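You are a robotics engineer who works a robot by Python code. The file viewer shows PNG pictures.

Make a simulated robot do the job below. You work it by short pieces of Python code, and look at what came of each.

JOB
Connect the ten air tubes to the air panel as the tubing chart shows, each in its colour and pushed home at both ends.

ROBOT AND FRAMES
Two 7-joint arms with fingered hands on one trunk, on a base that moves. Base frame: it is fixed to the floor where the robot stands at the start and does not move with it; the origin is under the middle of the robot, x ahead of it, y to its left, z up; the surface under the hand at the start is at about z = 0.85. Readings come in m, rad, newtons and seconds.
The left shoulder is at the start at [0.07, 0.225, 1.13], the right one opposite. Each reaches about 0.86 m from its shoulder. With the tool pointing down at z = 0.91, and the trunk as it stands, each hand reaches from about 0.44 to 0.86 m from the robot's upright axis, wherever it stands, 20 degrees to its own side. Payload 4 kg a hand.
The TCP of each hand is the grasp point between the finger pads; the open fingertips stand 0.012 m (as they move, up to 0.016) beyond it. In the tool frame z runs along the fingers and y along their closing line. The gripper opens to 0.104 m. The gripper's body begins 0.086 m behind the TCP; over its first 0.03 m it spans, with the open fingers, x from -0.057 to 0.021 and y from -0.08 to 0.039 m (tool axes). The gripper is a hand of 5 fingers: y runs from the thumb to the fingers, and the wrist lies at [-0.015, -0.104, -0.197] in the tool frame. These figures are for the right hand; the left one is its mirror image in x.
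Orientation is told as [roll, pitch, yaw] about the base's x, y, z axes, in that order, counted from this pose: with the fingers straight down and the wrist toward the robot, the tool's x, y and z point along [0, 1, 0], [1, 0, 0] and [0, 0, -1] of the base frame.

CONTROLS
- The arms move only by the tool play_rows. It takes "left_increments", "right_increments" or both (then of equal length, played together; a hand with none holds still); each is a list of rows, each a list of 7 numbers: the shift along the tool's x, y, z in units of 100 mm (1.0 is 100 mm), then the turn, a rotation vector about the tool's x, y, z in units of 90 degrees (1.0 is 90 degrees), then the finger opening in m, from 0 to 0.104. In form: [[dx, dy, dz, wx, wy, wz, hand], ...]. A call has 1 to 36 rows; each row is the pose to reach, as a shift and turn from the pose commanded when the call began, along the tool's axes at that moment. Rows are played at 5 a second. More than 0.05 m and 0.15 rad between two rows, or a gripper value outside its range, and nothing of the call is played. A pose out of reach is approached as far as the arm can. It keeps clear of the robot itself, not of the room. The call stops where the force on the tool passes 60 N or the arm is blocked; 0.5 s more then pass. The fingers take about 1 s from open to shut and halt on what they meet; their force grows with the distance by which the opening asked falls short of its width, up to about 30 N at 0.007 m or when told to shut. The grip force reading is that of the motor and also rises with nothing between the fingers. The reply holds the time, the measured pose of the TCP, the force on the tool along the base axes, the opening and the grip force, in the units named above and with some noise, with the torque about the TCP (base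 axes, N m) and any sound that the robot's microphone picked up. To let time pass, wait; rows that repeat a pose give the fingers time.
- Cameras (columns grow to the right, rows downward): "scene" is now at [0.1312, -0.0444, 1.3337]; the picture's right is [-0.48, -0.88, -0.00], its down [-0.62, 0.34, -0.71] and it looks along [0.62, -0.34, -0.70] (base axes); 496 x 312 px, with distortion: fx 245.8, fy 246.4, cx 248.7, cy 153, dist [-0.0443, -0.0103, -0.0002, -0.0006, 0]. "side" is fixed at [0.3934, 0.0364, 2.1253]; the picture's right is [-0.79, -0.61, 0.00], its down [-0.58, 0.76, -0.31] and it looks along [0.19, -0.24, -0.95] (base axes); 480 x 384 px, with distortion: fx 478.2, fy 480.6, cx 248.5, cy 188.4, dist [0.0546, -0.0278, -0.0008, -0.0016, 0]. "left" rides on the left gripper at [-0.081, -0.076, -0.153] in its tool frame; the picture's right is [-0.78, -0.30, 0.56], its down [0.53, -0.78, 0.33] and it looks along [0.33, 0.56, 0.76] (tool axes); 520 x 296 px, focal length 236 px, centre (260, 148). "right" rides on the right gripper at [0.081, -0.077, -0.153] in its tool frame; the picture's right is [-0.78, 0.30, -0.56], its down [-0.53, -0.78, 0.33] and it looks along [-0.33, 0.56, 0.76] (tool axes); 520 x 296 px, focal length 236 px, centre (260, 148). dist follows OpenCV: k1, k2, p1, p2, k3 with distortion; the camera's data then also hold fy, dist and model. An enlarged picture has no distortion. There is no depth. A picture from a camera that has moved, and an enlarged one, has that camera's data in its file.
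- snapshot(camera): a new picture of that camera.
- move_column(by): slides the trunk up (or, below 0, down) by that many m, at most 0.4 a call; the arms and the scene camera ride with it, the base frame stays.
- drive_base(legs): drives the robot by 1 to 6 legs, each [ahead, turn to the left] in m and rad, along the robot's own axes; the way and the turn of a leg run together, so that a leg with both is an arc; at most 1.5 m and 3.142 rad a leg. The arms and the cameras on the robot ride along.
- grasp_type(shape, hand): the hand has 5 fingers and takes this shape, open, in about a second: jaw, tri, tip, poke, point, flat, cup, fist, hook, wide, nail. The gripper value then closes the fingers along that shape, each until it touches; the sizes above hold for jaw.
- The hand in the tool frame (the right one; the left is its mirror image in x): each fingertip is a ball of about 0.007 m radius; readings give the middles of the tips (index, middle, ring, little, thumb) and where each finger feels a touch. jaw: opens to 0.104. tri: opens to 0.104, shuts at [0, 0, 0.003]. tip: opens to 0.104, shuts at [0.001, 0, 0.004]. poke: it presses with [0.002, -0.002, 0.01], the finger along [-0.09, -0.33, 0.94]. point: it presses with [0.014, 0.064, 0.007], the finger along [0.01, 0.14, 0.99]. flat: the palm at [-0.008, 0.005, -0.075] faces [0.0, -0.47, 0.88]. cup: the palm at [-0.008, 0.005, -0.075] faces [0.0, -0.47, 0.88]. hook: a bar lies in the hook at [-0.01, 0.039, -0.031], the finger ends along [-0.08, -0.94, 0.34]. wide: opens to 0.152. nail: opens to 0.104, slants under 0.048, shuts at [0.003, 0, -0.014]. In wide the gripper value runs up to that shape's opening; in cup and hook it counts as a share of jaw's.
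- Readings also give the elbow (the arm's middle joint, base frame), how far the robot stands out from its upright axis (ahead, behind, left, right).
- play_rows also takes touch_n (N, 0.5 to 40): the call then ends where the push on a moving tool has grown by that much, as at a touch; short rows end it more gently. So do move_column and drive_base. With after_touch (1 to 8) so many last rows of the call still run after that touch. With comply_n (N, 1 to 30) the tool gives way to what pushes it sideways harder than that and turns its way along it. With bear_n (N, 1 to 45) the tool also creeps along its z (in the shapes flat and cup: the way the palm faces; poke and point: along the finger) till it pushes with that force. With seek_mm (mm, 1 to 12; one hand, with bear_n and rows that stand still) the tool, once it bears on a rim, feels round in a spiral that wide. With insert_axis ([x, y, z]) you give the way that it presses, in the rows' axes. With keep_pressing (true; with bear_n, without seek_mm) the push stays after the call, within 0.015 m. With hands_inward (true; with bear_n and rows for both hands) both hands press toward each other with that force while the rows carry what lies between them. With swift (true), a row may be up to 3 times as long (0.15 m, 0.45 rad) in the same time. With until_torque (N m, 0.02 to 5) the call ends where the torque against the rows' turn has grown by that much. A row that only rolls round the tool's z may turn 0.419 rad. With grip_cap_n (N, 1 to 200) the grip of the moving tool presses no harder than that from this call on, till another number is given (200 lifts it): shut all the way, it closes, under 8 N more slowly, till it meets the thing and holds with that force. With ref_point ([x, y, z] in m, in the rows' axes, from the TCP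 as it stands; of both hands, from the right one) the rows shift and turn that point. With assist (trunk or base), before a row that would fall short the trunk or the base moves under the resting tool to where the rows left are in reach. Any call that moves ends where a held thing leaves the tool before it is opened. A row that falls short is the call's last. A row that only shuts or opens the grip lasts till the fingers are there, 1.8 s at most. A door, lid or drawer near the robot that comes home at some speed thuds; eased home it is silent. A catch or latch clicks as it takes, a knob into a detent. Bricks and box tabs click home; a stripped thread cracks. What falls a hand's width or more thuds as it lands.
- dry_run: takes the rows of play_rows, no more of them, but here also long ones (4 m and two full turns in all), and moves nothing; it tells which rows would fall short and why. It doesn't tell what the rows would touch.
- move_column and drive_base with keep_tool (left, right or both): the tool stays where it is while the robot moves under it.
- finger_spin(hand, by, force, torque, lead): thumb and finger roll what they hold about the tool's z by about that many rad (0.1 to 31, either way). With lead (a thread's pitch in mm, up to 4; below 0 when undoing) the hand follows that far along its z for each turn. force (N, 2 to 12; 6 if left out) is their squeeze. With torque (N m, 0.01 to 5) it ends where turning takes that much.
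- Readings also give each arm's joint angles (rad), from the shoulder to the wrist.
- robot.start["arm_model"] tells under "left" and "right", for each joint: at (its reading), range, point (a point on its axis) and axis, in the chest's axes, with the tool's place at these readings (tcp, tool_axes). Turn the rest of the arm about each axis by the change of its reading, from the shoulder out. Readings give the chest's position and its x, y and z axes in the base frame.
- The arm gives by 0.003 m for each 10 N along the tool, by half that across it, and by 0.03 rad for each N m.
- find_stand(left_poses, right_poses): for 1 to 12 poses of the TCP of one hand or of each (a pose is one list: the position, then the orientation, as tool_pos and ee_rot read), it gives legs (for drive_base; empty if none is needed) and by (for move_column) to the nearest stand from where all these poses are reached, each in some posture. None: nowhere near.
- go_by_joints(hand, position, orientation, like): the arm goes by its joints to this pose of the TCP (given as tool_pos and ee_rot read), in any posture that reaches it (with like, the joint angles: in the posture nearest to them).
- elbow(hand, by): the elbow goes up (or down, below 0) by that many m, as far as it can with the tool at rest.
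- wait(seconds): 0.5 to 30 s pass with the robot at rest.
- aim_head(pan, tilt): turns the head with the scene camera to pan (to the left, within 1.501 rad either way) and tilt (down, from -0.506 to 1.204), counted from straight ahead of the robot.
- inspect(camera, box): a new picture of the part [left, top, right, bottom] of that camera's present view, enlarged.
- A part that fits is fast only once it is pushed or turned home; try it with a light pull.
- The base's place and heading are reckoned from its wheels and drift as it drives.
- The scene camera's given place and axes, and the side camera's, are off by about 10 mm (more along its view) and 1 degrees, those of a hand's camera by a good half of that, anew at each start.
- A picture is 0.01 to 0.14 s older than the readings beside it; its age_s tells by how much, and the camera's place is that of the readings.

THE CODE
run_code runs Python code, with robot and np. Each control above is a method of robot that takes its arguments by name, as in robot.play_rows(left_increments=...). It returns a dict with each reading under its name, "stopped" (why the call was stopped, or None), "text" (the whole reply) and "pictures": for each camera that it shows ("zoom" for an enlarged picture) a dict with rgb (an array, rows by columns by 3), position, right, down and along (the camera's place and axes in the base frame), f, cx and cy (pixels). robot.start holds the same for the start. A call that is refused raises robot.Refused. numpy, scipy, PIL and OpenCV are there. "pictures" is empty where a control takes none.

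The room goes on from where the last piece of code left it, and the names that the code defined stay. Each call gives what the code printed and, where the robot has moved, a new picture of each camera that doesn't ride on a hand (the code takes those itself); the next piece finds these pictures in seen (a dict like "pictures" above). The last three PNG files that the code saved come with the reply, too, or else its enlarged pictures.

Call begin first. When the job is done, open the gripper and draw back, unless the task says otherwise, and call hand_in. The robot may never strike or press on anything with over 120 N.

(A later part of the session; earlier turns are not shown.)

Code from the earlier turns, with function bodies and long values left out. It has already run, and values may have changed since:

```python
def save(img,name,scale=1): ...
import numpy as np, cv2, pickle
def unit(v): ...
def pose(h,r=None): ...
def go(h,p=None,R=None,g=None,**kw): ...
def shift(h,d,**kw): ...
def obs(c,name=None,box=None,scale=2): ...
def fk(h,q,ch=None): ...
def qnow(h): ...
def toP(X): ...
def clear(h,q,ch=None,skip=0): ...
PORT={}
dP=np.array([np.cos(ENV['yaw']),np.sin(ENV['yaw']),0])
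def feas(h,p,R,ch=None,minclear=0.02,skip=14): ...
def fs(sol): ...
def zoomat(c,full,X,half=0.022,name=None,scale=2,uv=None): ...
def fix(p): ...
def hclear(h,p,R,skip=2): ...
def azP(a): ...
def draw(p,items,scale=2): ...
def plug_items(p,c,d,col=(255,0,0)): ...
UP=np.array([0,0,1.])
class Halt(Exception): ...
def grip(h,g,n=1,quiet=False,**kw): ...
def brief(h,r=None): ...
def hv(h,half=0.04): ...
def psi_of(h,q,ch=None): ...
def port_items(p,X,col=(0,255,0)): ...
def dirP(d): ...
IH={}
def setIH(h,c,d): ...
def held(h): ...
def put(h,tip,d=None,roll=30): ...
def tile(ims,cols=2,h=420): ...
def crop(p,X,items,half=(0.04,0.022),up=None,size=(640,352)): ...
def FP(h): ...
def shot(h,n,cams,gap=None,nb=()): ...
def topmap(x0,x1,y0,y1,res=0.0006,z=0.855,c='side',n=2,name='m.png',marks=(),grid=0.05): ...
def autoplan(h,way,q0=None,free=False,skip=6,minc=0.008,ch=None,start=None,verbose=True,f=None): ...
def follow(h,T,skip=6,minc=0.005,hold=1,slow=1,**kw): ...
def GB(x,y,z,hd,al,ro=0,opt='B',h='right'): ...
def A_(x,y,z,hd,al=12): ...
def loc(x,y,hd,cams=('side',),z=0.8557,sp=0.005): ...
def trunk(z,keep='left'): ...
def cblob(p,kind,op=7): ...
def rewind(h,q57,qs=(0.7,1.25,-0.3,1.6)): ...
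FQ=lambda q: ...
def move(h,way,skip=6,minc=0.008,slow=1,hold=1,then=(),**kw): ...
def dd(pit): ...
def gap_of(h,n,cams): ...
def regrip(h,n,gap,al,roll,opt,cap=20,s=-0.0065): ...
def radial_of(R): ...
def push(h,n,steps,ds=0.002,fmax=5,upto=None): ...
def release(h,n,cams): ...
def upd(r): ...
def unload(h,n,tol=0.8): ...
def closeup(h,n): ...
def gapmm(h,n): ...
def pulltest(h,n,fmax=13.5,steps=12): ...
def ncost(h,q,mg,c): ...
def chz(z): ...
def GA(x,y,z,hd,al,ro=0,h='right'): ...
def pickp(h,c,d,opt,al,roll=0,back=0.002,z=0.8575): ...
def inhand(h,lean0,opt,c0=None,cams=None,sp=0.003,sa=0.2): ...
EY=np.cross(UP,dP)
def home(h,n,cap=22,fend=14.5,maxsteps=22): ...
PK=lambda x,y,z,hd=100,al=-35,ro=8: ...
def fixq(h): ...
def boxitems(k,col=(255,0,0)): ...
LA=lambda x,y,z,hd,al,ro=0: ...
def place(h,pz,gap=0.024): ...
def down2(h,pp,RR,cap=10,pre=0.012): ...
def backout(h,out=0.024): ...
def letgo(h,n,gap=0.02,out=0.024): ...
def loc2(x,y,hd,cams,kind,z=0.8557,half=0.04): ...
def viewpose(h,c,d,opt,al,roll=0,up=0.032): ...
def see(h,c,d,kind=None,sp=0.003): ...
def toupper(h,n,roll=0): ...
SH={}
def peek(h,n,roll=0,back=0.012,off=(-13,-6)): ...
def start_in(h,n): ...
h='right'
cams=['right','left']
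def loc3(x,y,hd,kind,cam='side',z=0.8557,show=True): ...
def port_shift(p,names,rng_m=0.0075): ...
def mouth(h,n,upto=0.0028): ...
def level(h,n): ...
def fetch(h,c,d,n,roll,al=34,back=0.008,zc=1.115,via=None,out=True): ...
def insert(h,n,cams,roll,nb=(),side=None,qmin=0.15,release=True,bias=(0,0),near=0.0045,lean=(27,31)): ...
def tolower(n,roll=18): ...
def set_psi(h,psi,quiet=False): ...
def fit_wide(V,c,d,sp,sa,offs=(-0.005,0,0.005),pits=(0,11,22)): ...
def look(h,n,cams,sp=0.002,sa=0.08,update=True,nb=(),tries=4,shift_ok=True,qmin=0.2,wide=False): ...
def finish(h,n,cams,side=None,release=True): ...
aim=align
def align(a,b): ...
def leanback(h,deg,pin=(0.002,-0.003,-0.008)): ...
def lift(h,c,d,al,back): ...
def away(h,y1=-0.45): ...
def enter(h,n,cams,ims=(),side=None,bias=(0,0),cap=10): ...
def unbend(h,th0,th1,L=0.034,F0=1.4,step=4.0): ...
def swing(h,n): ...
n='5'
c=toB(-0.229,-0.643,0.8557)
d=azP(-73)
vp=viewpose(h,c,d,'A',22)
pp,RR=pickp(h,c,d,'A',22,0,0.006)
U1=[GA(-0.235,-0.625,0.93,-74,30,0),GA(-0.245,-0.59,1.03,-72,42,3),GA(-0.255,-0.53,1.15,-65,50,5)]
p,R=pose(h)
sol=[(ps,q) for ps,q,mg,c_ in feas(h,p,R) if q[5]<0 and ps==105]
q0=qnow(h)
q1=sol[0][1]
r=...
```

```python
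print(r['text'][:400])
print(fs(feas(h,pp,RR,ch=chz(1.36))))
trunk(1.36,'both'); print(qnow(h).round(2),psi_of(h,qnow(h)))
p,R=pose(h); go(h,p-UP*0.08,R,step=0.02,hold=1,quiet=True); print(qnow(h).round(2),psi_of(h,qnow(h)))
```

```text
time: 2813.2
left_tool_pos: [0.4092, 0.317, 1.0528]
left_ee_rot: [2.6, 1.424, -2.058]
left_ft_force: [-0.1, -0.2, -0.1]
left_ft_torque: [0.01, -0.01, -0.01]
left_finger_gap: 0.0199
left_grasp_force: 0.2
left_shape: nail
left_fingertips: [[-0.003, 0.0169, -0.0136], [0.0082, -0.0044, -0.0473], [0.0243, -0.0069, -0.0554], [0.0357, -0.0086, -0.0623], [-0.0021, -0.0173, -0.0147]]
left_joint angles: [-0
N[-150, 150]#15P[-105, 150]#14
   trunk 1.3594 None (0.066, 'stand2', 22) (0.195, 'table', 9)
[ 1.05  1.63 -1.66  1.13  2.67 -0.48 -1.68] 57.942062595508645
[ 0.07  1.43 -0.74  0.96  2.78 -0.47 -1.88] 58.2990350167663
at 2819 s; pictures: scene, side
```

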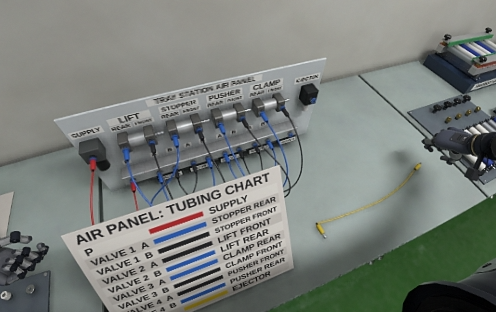

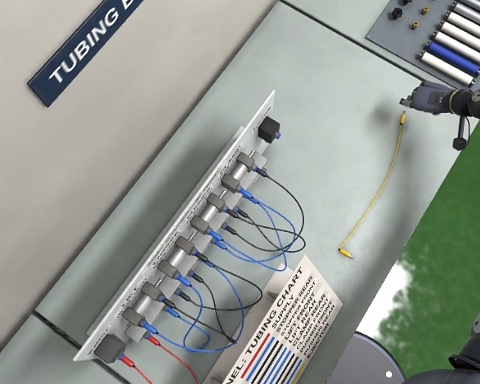

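```python
set_psi(h,100)
move(h,[vp],skip=2,minc=0.001,then=[(pp+UP*0.012,RR),(pp,RR)]+U1)
c2,d2,ims2=see(h,c,d,'yellow'); print(toP(c2),dirP(d2))
pp,RR=pickp(h,c2,d2,'A',22,0,0.006)
move(h,[(pp+UP*0.014,RR)],skip=2,minc=0.001,then=[(pp,RR)]+U1)
i1=lift(h,c2,d2,22,0.006); IH[h]=(np.array([-0.001,-0.0015,-0.009]),unit([-0.93,-0.02,0.37]))
move(h,U1,skip=2,slow=1.5,minc=0.002)
save(tile(ims2+i1+[draw(hv(h,0.04),[],1)]),'a.png')
```

```text
psi 99 [-0.209  1.126  0.187  0.946  1.819 -0.721 -1.494]
   plan 17 rows cost 3.0 min margin 0.30 min arm clear 0.158 psi [99, 97, 97, 97, 97, 97, 97, 97, 97, 97, 97, 97, 105, 105, 112, 112, 112] 
     q0 [-0.21  1.13  0.19  0.95  1.82 -0.72 -1.49] q1 [-0.83  0.86  1.    1.98  1.1  -0.68 -0.96]
t=2821.4 right p=[ 0.4012 -0.7377  0.8788] e=[-0.383 -0.004  0.367] F=[0.5 0.9 0.4] gap=0.0239 gf=0.0
   q [ 0.01  1.    0.11  0.73  1.79 -0.74 -1.69] psi 108 (0.035, 'table', 2)
   blob [-0.2261 -0.6416  0.8557]
   plug at [-0.2269 -0.6394  0.8557] heading -73.9 score 0.54
[[-0.2283 -0.6399  0.8557]] [-73.9   0. ]
   plan 15 rows cost 2.8 min margin 0.30 min arm clear 0.157 psi [108, 105, 105, 97, 97, 97, 97, 97, 97, 97, 105, 105, 112, 112, 112] 
     q0 [ 0.01  1.    0.11  0.73  1.79 -0.74 -1.69] q1 [-0.84  0.87  1.01  1.98  1.1  -0.69 -0.96]
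t=2822.1 right p=[ 0.4207 -0.7347  0.8595] e=[-0.383  0.011  0.349] F=[ 0.2  0.6 -0.5] gap=0.0239 gf=0.1
   q [ 0.17  0.95  0.03  0.6   1.73 -0.73 -1.73] psi 114 (0.016, 'table', 2)
t=2826.2 right p=[ 0.4207 -0.7347  0.8458] e=[-0.382 -0.005  0.348] F=[-0.2  0.6  1.4] gap=0.0239 gf=0.0
   right_touch: [[0.0054, 0.015, -0.0073], -, -, -, -]
   stopped in row 9 (right hand): the force on the tool changed by as much as was asked; the commanded pose now lies on the row's line, as far along as the tool got
   off the wanted place mm (panel) [-0.1 -0.1 -0. ]
t=2832.2 right p=[ 0.4205 -0.735   0.858 ] e=[-0.384 -0.003  0.35 ] F=[ 0.  -0.1  0.5] gap=0.0058 gf=5.0
   right_touch: [[0.0036, 0.0041, -0.0132], -, -, -, [0.0034, -0.0071, -0.0125]]
   plan 13 rows cost 2.5 min margin 0.30 min arm clear 0.165 psi [115, 112, 105, 97, 97, 97, 97, 97, 105, 105, 112, 112, 112] 
     q0 [ 0.18  0.93  0.05  0.57  1.74 -0.74 -1.77] q1 [-0.84  0.87  1.01  1.98  1.1  -0.69 -0.96]
t=2838.3 right p=[ 0.3919 -0.636   1.1451] e=[-0.87  -0.085  0.504] F=[ 0.4  0.5 -0.6] gap=0.0057 gf=4.5
   right_touch: [[0.0015, 0.0027, -0.0105], -, -, -, [0.0037, -0.0085, -0.0121]]
   q [-0.85  0.87  1.02  1.98  1.11 -0.68 -0.95] psi 112 (0.287, 'ej', 4)
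at 2838 s; pictures: scene, side, a.png
```

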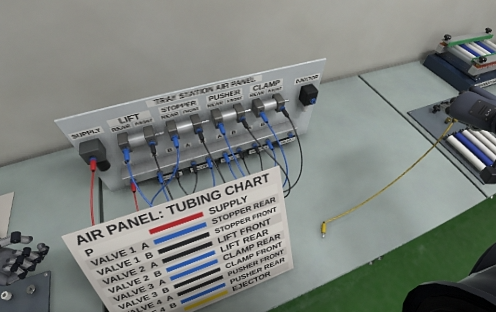

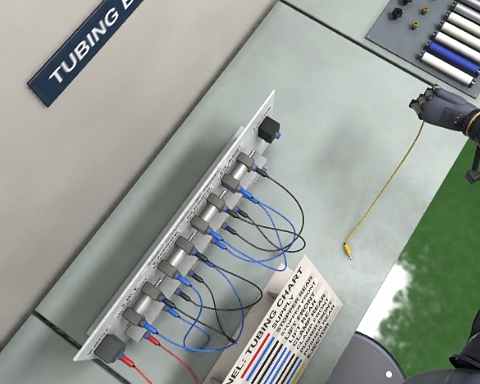

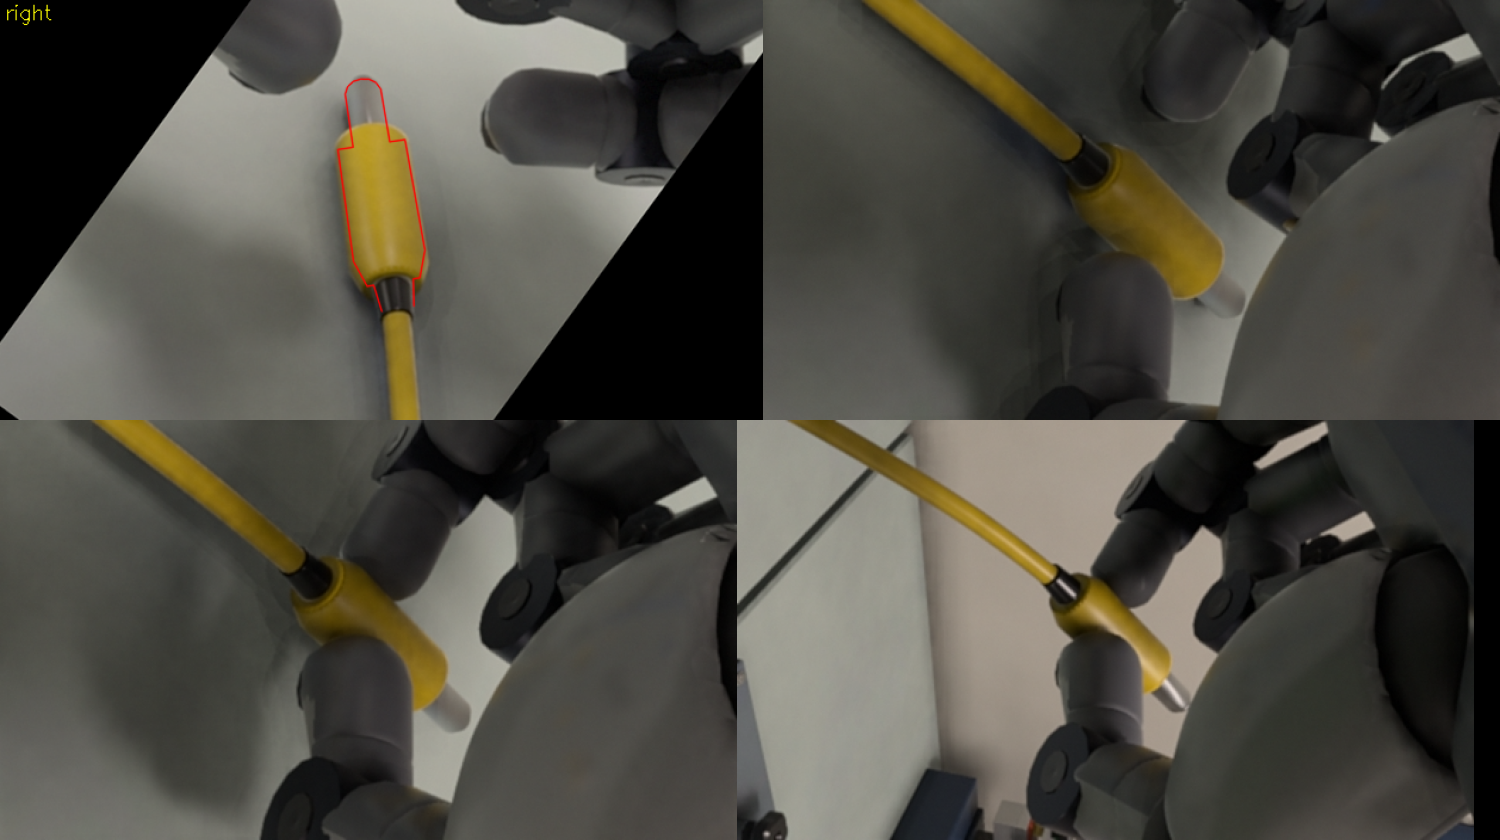

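```python
trunk(1.43,'both')
U2=[GA(-0.25,-0.50,1.28,-60,50,6),GA(-0.24,-0.49,1.355,-55,50,8),GA(-0.235,-0.49,1.41,-55,50,10)]
U3=[GA(-0.18,-0.62,1.415,-58,55,10),GA(-0.135,-0.74,1.41,-62,58,10)]
W2=[GA(-0.135,-0.73,1.39,-60,56,10),GA(-0.135,-0.695,1.37,-55,52,10),GA(-0.135,-0.635,1.34,-47,50,10),GA(-0.13,-0.565,1.295,-37,48,10)]
W3=[GA(-0.115,-0.48,1.215,-22,44,10),GA(-0.095,-0.395,1.11,-5,34,10),GA(-0.075,-0.315,0.99,5,24,6)]
move(h,U2+U3,skip=2,slow=2,minc=0.002,then=W2+W3)
robot.wait(seconds=3)
move(h,W2,skip=2,slow=2.5,minc=0.002,then=W3)
topmap(-0.43,0.1,-0.78,-0.05,name='a.png'); save(draw(hv(h,0.04),[],1),'b.png')
```

```text
trunk 1.4299 None (0.065, 'stand2', 22) (0.298, 'ej', 6)
   plan 45 rows cost 10.7 min margin 0.30 min arm clear 0.163 psi [108, 120, 127, 127, 127, 127, 127, 112, 105, 90, 90, 90] 
     q0 [-0.8   0.82  0.83  1.9   1.04 -0.52 -1.01] q1 [ 0.82  0.9  -1.14  0.83  2.29 -1.17 -2.38]
t=2853.0 right p=[ 0.5272 -0.8371  1.4052] e=[-1.014 -0.171  0.562] F=[ 0.5 -0.5 -0.5] gap=0.0055 gf=4.8
   right_touch: [[0.0004, 0.0022, -0.0077], -, -, -, [-0.0013, -0.0063, -0.0066]]
   q [ 0.96  1.32 -0.18  0.76  1.57 -0.91 -1.78] psi 136 (0.393, 'chart', 39)
   plan 25 rows cost 5.1 min margin 0.38 min arm clear 0.163 psi [127, 127, 127, 120, 112, 105, 105, 97, 90, 90, 90, 90, 90] 
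     q0 [ 1.06  1.37 -0.41  0.74  1.72 -0.86 -1.8 ] q1 [ 0.83  0.9  -1.14  0.82  2.29 -1.17 -2.38]
t=2860.7 right p=[ 0.5248 -0.656   1.2887] e=[-0.841 -0.18   0.99 ] F=[ 0.1 -0.1 -0.3] gap=0.0044 gf=3.9
   right_touch: [[0.0003, 0.0031, -0.007], -, -, -, [-0.0002, -0.0078, -0.0072]]
   q [-0.04  1.21  0.52  1.29  1.86 -1.04 -1.78] psi 124 (0.272, 'plate', 4)
at 2861 s; pictures: scene, side, a.png, b.png
```

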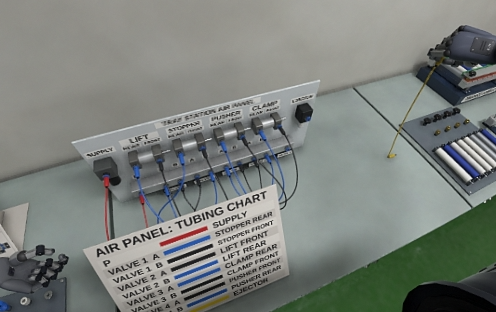

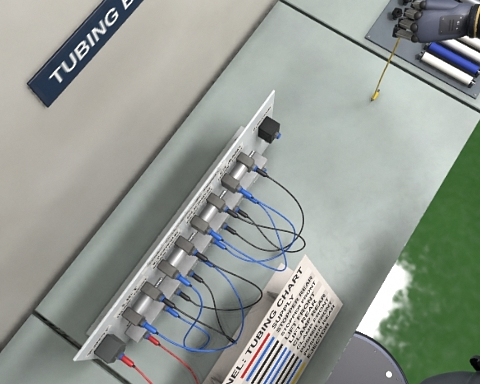

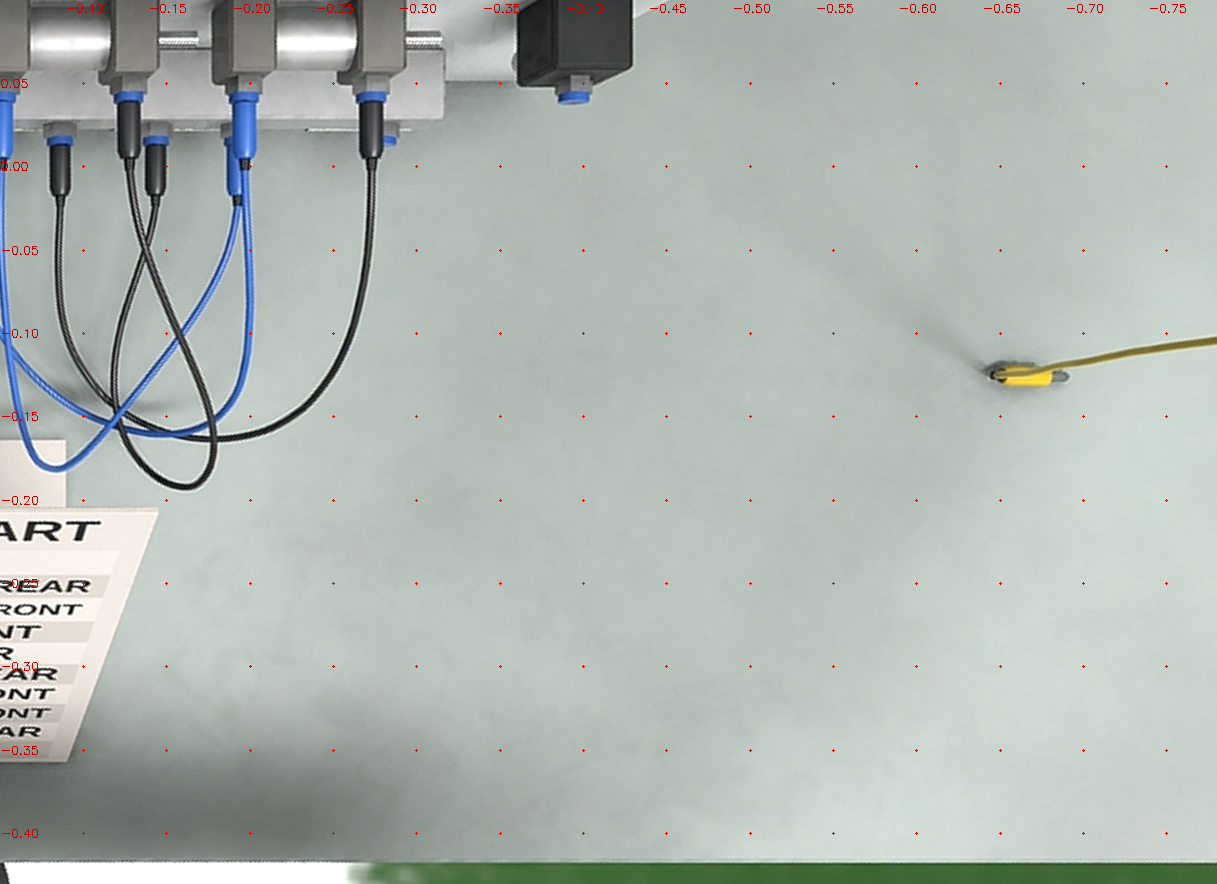

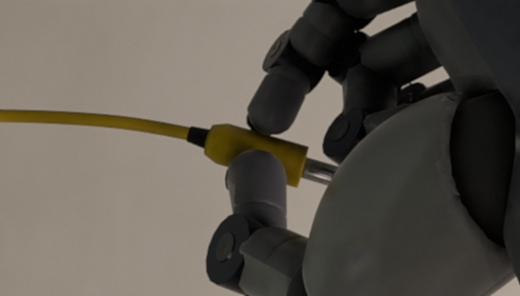

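```python
W3=[GA(-0.115,-0.47,1.215,-22,44,10),GA(-0.095,-0.38,1.11,-5,34,10),GA(-0.075,-0.305,0.99,5,24,6)]
move(h,W3,skip=2,slow=2,minc=0.002)
trunk(1.28,'both')
move(h,[GA(-0.064,-0.285,0.91,6,15,0),GA(-0.063,-0.28,0.876,6,10,0)],skip=2,slow=2,minc=0.002,then=[GA(-0.061,-0.28,0.862,6,10,0)])
i0=draw(hv(h,0.03),[],1)
go(h,*GA(-0.062,-0.28,0.865,6,10,0),step=0.003,touch_n=1.5,quiet=True)
grip(h,0.024,n=6,quiet=True); shift(h,UP*0.016,step=0.006,hold=2,quiet=True)
robot.wait(seconds=3)
c,d,ims=loc2(-0.055,-0.273,30,(h,),'yellow')
save(tile([i0]+ims),'b.png')
topmap(-0.43,0.1,-0.78,-0.05,name='a.png')
```

```text
plan 16 rows cost 2.5 min margin 0.30 min arm clear 0.159 psi [123, 120, 112, 105, 97, 97, 97, 90, 90, 90, 90, 90, 90, 90, 90, 90] 
     q0 [-0.04  1.21  0.52  1.29  1.86 -1.04 -1.78] q1 [ 0.81  0.9  -1.14  0.86  2.29 -1.14 -2.36]
t=2871.8 right p=[ 0.5571 -0.3837  0.978 ] e=[-0.416 -0.1    1.728] F=[ 1.1 -0.1 -0.2] gap=0.0045 gf=4.2
   right_touch: [[-0.0006, 0.0043, -0.007], -, -, -, [-0.0006, -0.0074, -0.006]]
   q [ 0.76  0.89 -1.03  0.88  2.19 -1.17 -2.32] psi 95 (0.041, 'uports', 14)
   trunk 1.2823 None (0.066, 'stand2', 22) (0.041, 'uports', 14)
   plan 7 rows cost 0.7 min margin 0.30 min arm clear 0.067 psi [96, 90, 82, 82, 82, 82, 82] 
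     q0 [ 0.93  1.12 -1.02  1.24  2.18 -1.23 -2.  ] q1 [ 1.09  0.82 -1.49  0.85  2.23 -1.2  -2.07]
t=2878.6 right p=[ 0.5626 -0.359   0.8635] e=[-0.177 -0.001  1.747] F=[-0.8  0.3 -0.2] gap=0.0045 gf=4.2
   right_touch: [[-0.0006, 0.004, -0.0068], -, -, -, [-0.0013, -0.008, -0.0065]]
   q [ 1.13  0.87 -1.52  0.93  2.24 -1.18 -2.03] psi 82 (0.019, 'lports', 14)
   blob [-0.053  -0.2687  0.8557]
   plug at [-0.0544 -0.27    0.8557] heading 30.5 score 0.66
at 2886 s; pictures: scene, side, b.png, a.png
```

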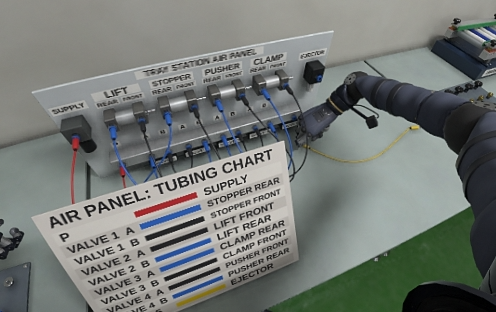

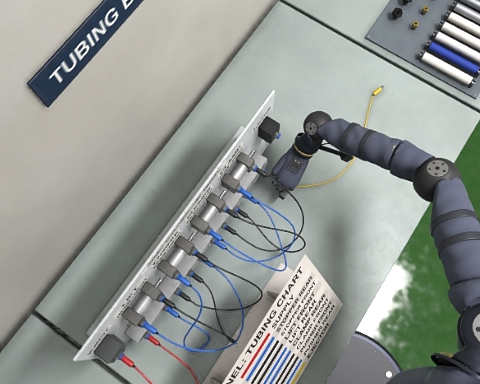

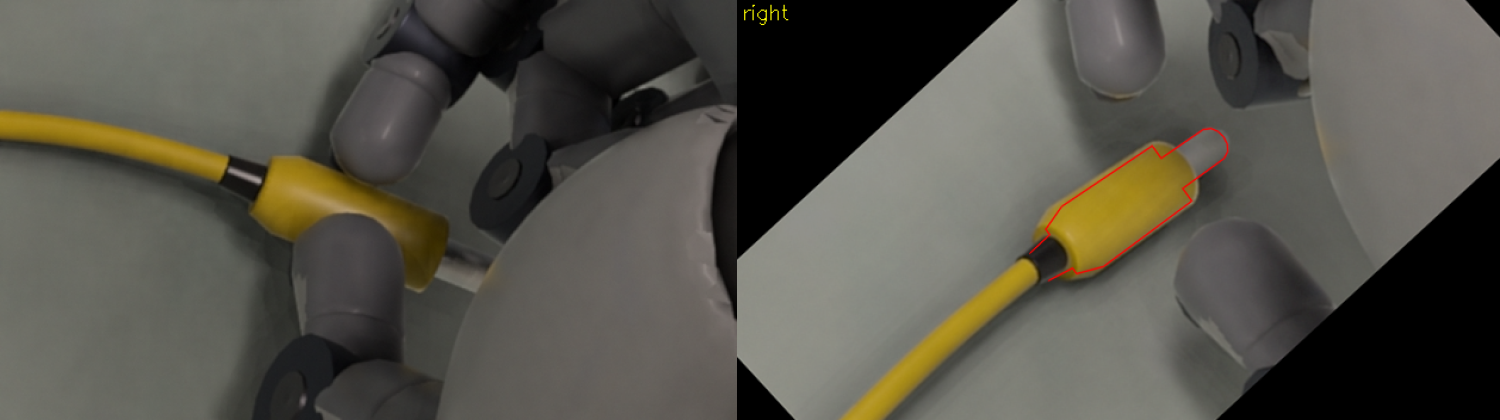

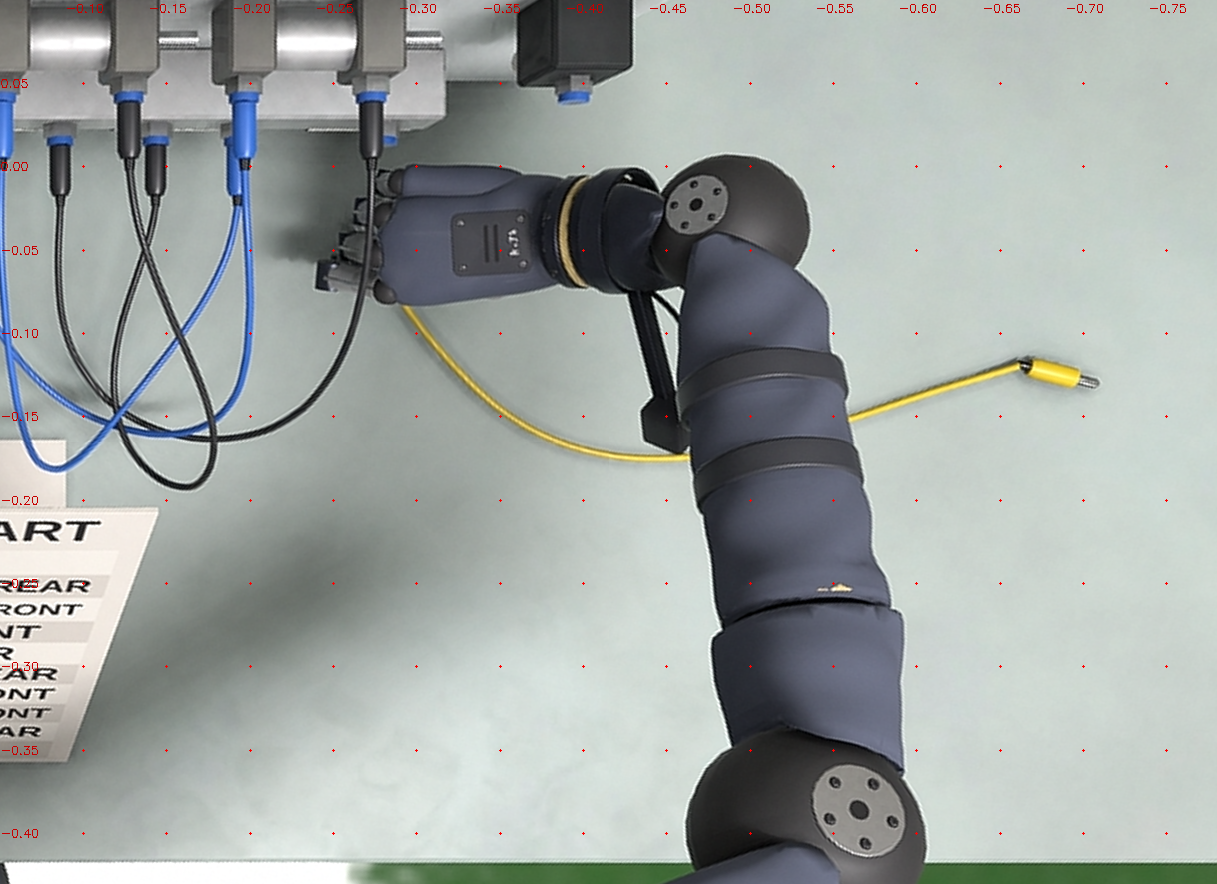

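```python
d1=azP(26); y=unit(pose(h)[1][:,1]*[1,1,0]); cg=c-y*0.001-d*0.009+d1*0.009
pp,RR=pickp(h,cg,d1,'A',35,0,0.009); print(hclear(h,pp,RR,2))
IH[h]=(np.array([-0.004,-0.003,-0.008]),unit([-0.855,-0.06,0.51]))
W=[GA(-0.056,-0.27,0.89,12,34,6),put(h,PORT[n]-dP*0.022+UP*0.004-EY*0.008,dP,16),put(h,PORT[n]-dP*0.013,dP,18)]
move(h,[(pp+UP*0.018,RR)],skip=2,minc=0.001,then=[(pp,RR)]+W)
c2,d2,ims2=loc2(*toP(c)[0][:2],30,(h,),'yellow')
if np.linalg.norm(c2-c)>0.003: save(tile(ims2),'a.png'); raise Halt('plug moved')
i1=lift(h,cg,d1,35,0.009); IH[h]=(np.array([-0.004,-0.003,-0.008]),unit([-0.855,-0.06,0.51]))
save(tile(ims2+i1),'a.png')
```

```text
(0.002, 'table', 2)
   plan 15 rows cost 1.0 min margin 0.27 min arm clear 0.066 psi [82, 82, 82, 82, 82, 82, 82, 82, 82, 82, 82, 90, 90, 90, 90] 
     q0 [ 1.13  0.86 -1.51  0.91  2.23 -1.2  -2.03] q1 [ 0.85  1.03 -1.15  1.14  2.54 -1.04 -2.3 ]
t=2887.9 right p=[ 0.5679 -0.352   0.8653] e=[-0.609 -0.003  2.088] F=[ 0.5  0.5 -0.3] gap=0.0244 gf=0.0
   q [ 0.96  0.92 -1.34  0.94  2.36 -1.2  -2.67] psi 86 (0.021, 'table', 2)
   blob [-0.0536 -0.2696  0.8557]
   plug at [-0.0573 -0.2723  0.8557] heading 30.8 score 0.39
Traceback (most recent call last):
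  File "code324", line 7, in <module>
    if np.linalg.norm(c2-c)>0.003: save(tile(ims2),'a.png'); raise Halt('plug moved')
                                                             ^^^^^^^^^^^^^^^^^^^^^^^^
Halt: plug moved
at 2888 s; pictures: scene, side, a.png
```

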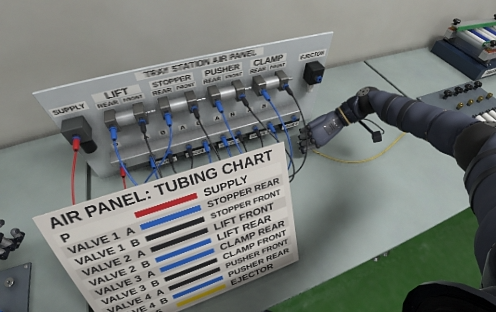

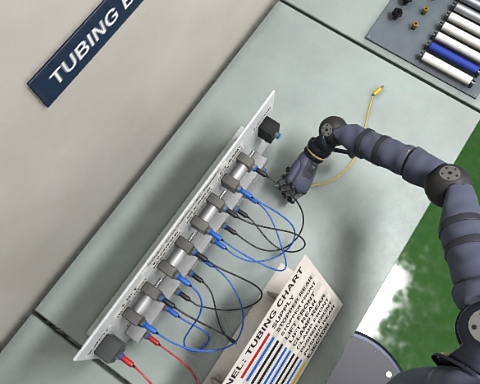

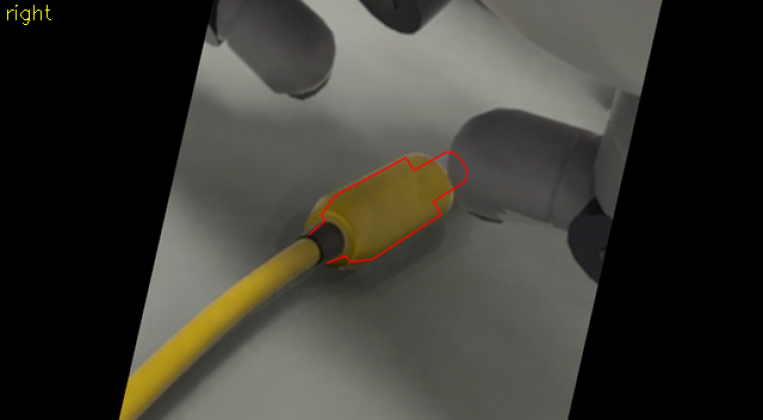

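```python
i1=lift(h,cg,d1,35,0.009); IH[h]=(np.array([-0.004,-0.003,-0.008]),unit([-0.855,-0.06,0.51]))
move(h,W,skip=2,slow=1.1,minc=0.002,then=[put(h,PORT[n]+dP*0.016,dP,18)])
SH.clear(); ims,tip,V=look(h,n,cams,wide=True,qmin=0.12)
save(tile(i1+ims),'a.png')
```

```text
t=2891.7 right p=[ 0.5659 -0.351   0.8488] e=[-0.608 -0.002  2.094] F=[-0.3  0.3  0.6] gap=0.0251 gf=0.0
   right_touch: [[0.0061, 0.0152, -0.0071], -, -, -, -]
   stopped in row 10 (right hand): the force on the tool changed by as much as was asked; the commanded pose now lies on the row's line, as far along as the tool got
   off the wanted place mm (panel) [-2.3  0.4  0.8]
t=2897.3 right p=[ 0.5674 -0.3523  0.859 ] e=[-0.608 -0.002  2.094] F=[0.3 0.6 0.1] gap=0.0056 gf=3.8
   right_touch: [[0.0018, 0.0044, -0.0113], -, -, -, [0.0028, -0.0081, -0.012]]
   plan 9 rows cost 0.8 min margin 0.29 min arm clear 0.106 psi [86, 90, 90, 90, 90, 90, 90, 90, 90] 
     q0 [ 0.95  0.9  -1.32  0.92  2.35 -1.21 -2.68] q1 [ 0.95  0.94 -1.24  0.99  2.57 -1.08 -2.33]
t=2899.8 right p=[ 0.5785 -0.3293  0.9229] e=[-0.564 -0.315  1.703] F=[-0.1  0.5  0.3] gap=0.0056 gf=4.8
   right_touch: [[0.0019, 0.0039, -0.0114], -, -, -, [0.0029, -0.0077, -0.012]]
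   q [ 0.83  1.02 -1.13  1.15  2.52 -1.03 -2.3 ] psi 91 (0.044, 'lports', 11)
    right shift [-0.8 -4.1] q 0.16  left shift [-1.2 -3.7] q 0.49 
   tip-port mm [-16.4   2.   -1.1] yaw,pitch [-1.5 -0.1] score [0.625, 0.625]
   in hand [-0.0002 -0.0013 -0.0088] [-0.8553 -0.0866  0.5108] lean 30.7
at 2900 s; pictures: scene, side, a.png
```

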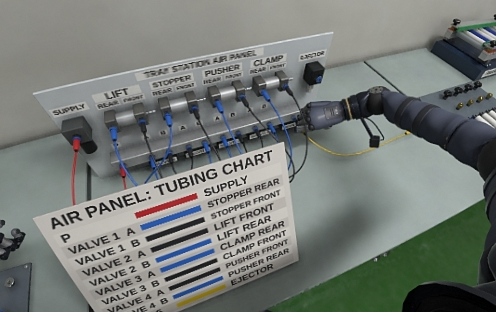

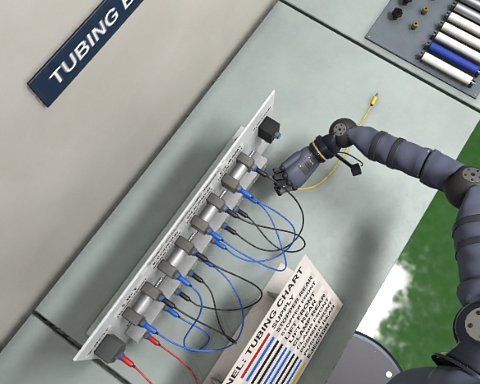

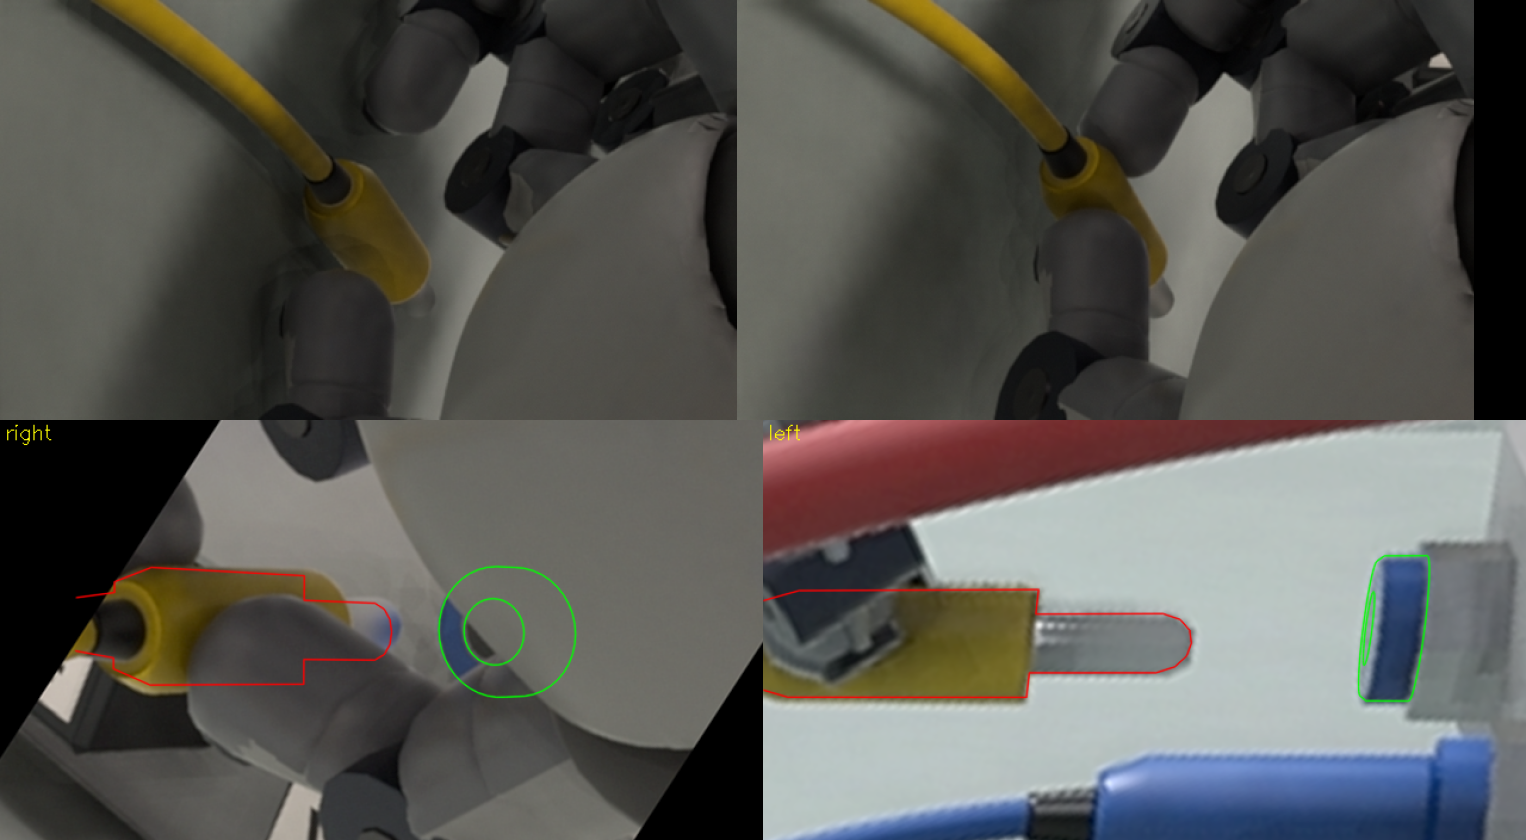

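```python
ims=aim(h,n,cams,18,qmin=0.12)
s=enter(h,n,cams,ims); brief(h)
```

```text
right shift [ 0.3 -3.5] q 0.27  left shift [-1.4 -3.8] q 0.49 
   tip-port mm [-6.  -0.1 11.3] yaw,pitch [ 1.1 24.1] score [0.676, 0.673]
   in hand [-0.0007 -0.003  -0.0074] [-0.9878  0.0679  0.1404] lean 8.1
Traceback (most recent call last):
  File "code326", line 1, in <module>
    ims=aim(h,n,cams,18,qmin=0.12)
  File "code220", line 33, in align
    if LAST['score']<smin or abs(LAST['dir'][1])>12: save(tile(ims),'a.png'); raise Halt('plug has turned or the fit is poor')
                                                                              ^^^^^^^^^^^^^^^^^^^^^^^^^^^^^^^^^^^^^^^^^^^^^^^^
Halt: plug has turned or the fit is poor
at 2901 s; pictures: scene, side, a.png
```

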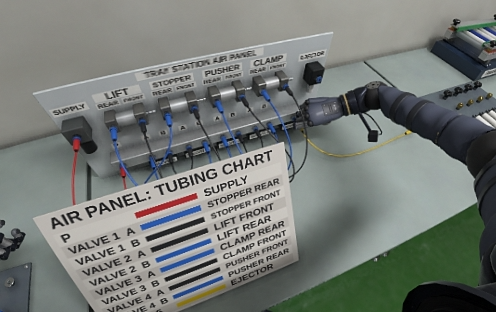

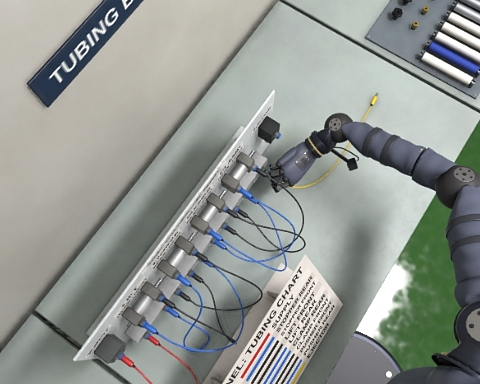

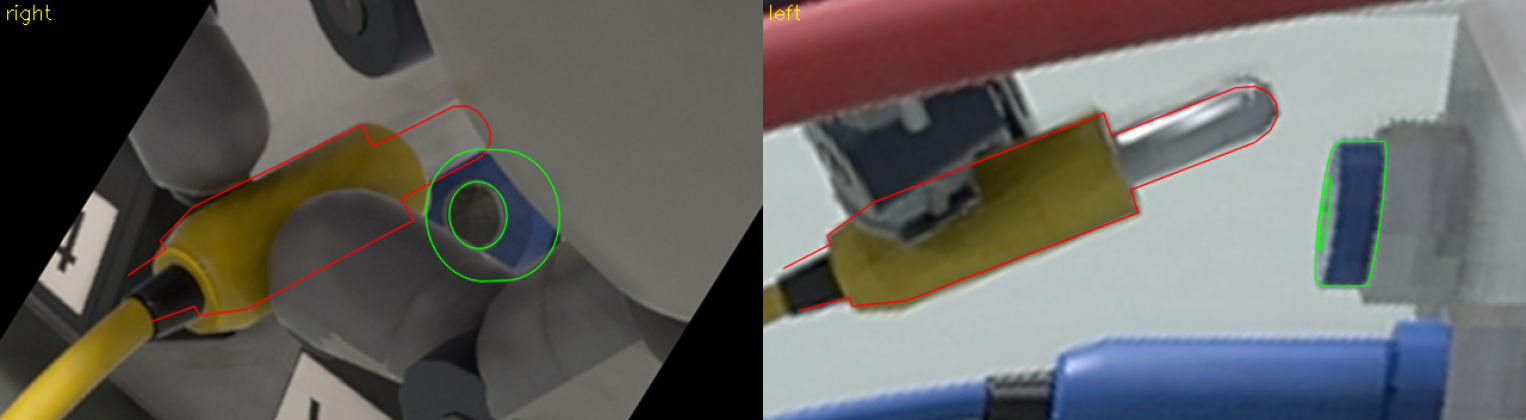

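```python
SH.clear(); SH['right']=np.array([0.3,-3.5]); SH['left']=np.array([-1.4,-3.8])
tgt=put(h,PORT[n]-dP*0.007,dd(7),20); print(hclear(h,*tgt,2),hclear(h,tgt[0]+dP*0.016+UP*0.005,tgt[1],2))
go(h,*tgt,step=0.005,rstep=0.06,hold=3,quiet=True)
ims,tip,V=look(h,n,cams,sp=0.0015,sa=0.06,qmin=0.15,wide=True)
save(tile(ims),'a.png')
```

```text
(0.02, 'uports', 18) (0.006, 'ej', 18)
    right shift [-7.4  1.7] q 0.00  left shift [-1.4 -3.9] q 0.48 
   tip-port mm [-7.1 -2.5 -0.3] yaw,pitch [-0.5  9.3] score [0.599, 0.599]
   in hand [-0.0011 -0.0049 -0.0088] [-0.9925  0.0693  0.1008] lean 5.8
at 2904 s; pictures: scene, side, a.png
```

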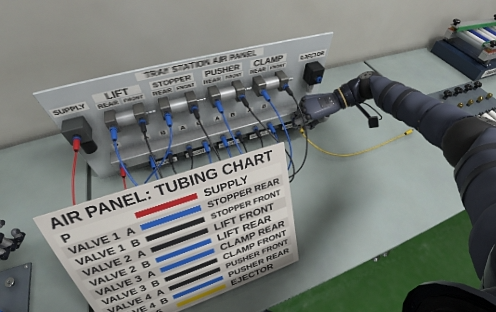

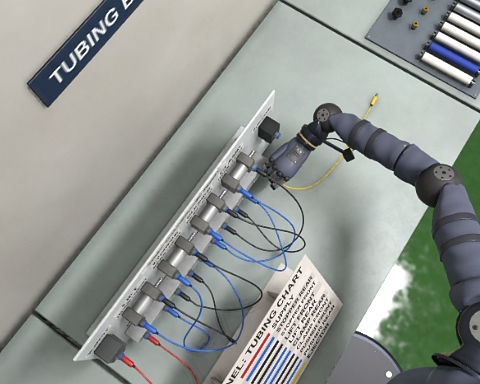

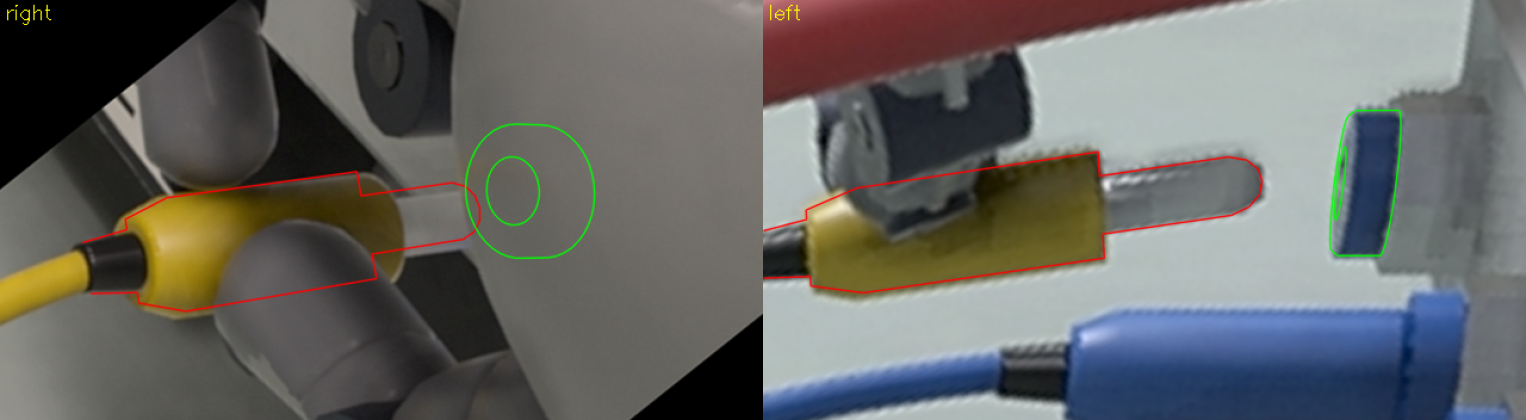

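```python
c,d=held(h); X=PORT[n]-dP*0.012; o=[]
for k in ('scene','side'):
    v=fix(zoomat(k,fix(obs(k)),X,0.04)); w,s_,q=port_shift(v,['5','4B']); print(k,s_,q)
    o+=[crop(w,X,plug_items(w,c,d)+port_items(w,PORT[n]),half=(0.06,0.04)),cv2.convertScaleAbs(crop(w,X,[],half=(0.06,0.04)),alpha=1.4)]
v=fix(zoomat(h,fix(obs(h)),PORT['4B']-dP*0.01,0.03)); 
o+=[crop(v,PORT['4B']-dP*0.01,plug_items(v,PORT['4B']-dP*0.0135,dP)+port_items(v,PORT['4B'])),draw(hv(h,0.08),[],1)]
save(tile(o),'a.png')
```

```text
scene [ 0.154  -1.4753] 0.2646780014038086
side [ 0.2899 -0.2567] 0.17246399819850922
at 2904 s; pictures: a.png
```

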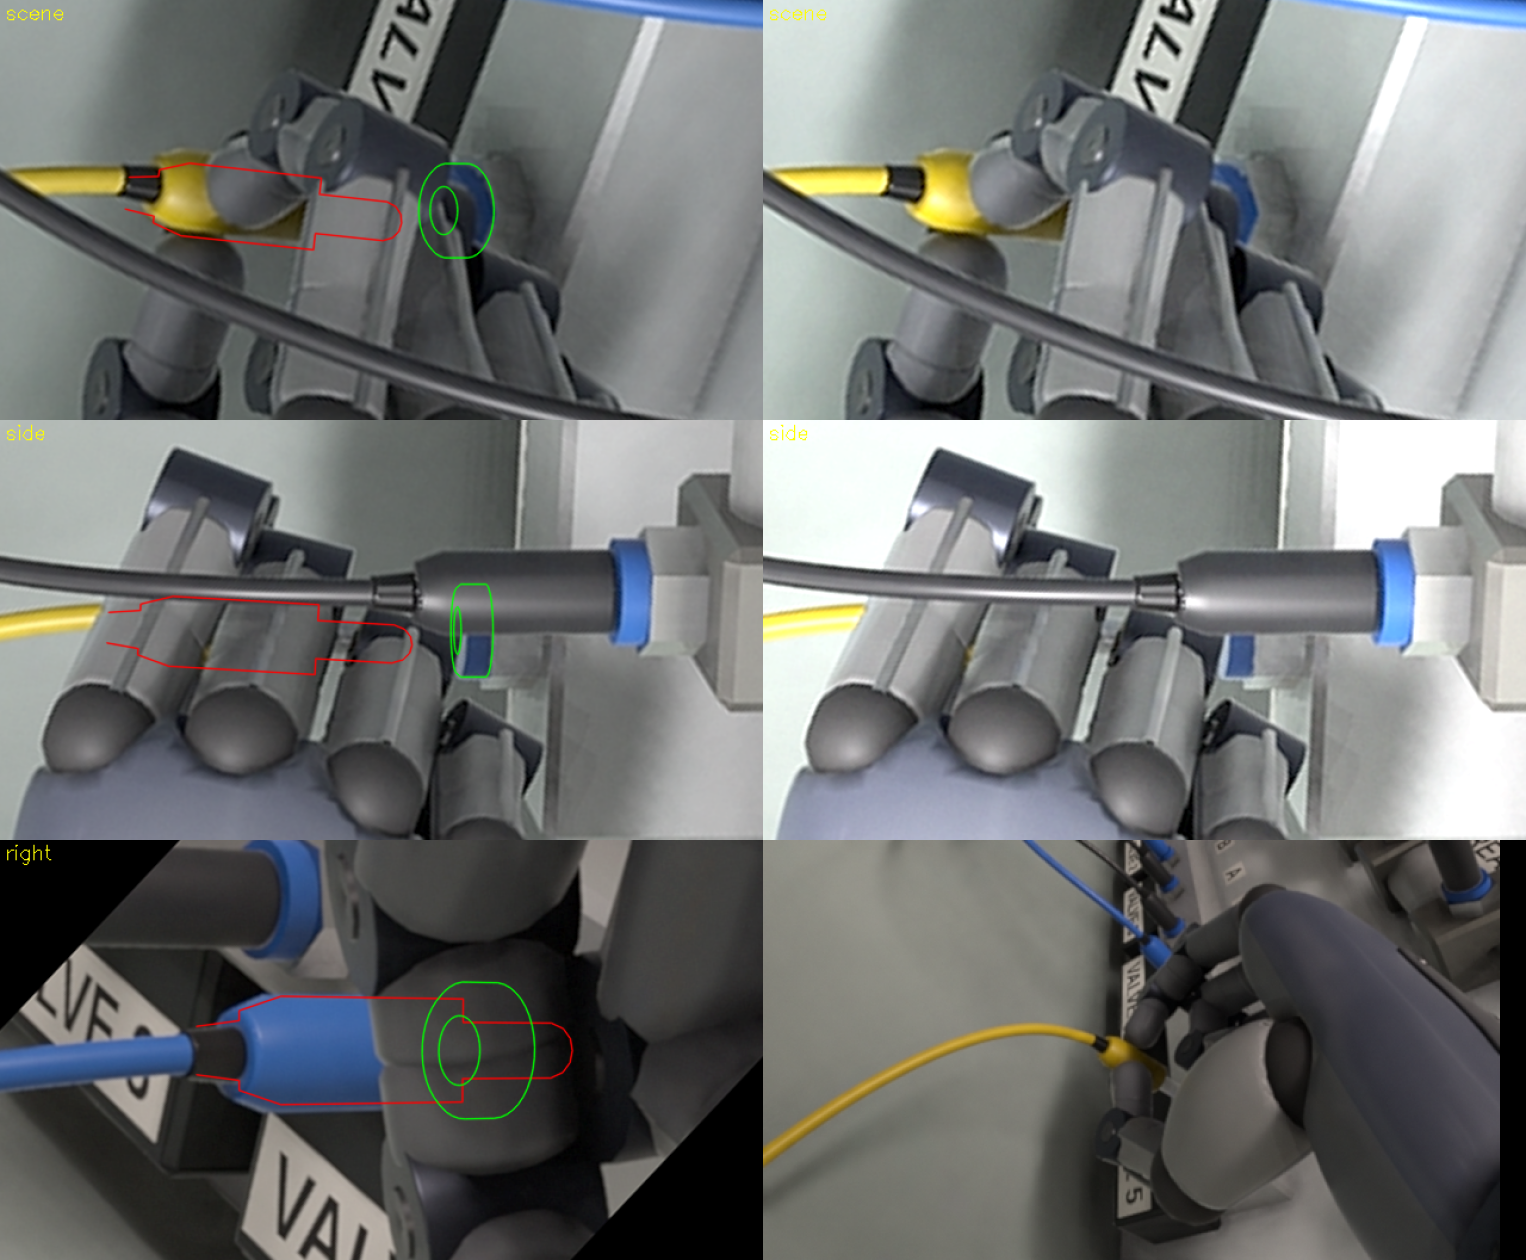

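```python
c,d=held(h); setIH(h,c+EY*0.0007,d); c,d=held(h)
shift(h,PORT[n]-dP*0.002+UP*0.0005-(c+d*0.029),step=0.004,hold=3,quiet=True)
ok=mouth(h,n,upto=0.0036); print(ok,FP(h).round(1))
save(tile(shot(h,n,cams)),'a.png')
```

```text
in hand [-0.001  -0.0043 -0.0085] [-0.9925  0.0693  0.1008] lean 5.8
   mouth -1.3:0.3 | 1.5:-0.2 | 2.2:0.2 | 4.1:1.0
True [-1.   0.2 -0. ]
at 2909 s; pictures: scene, side, a.png
```

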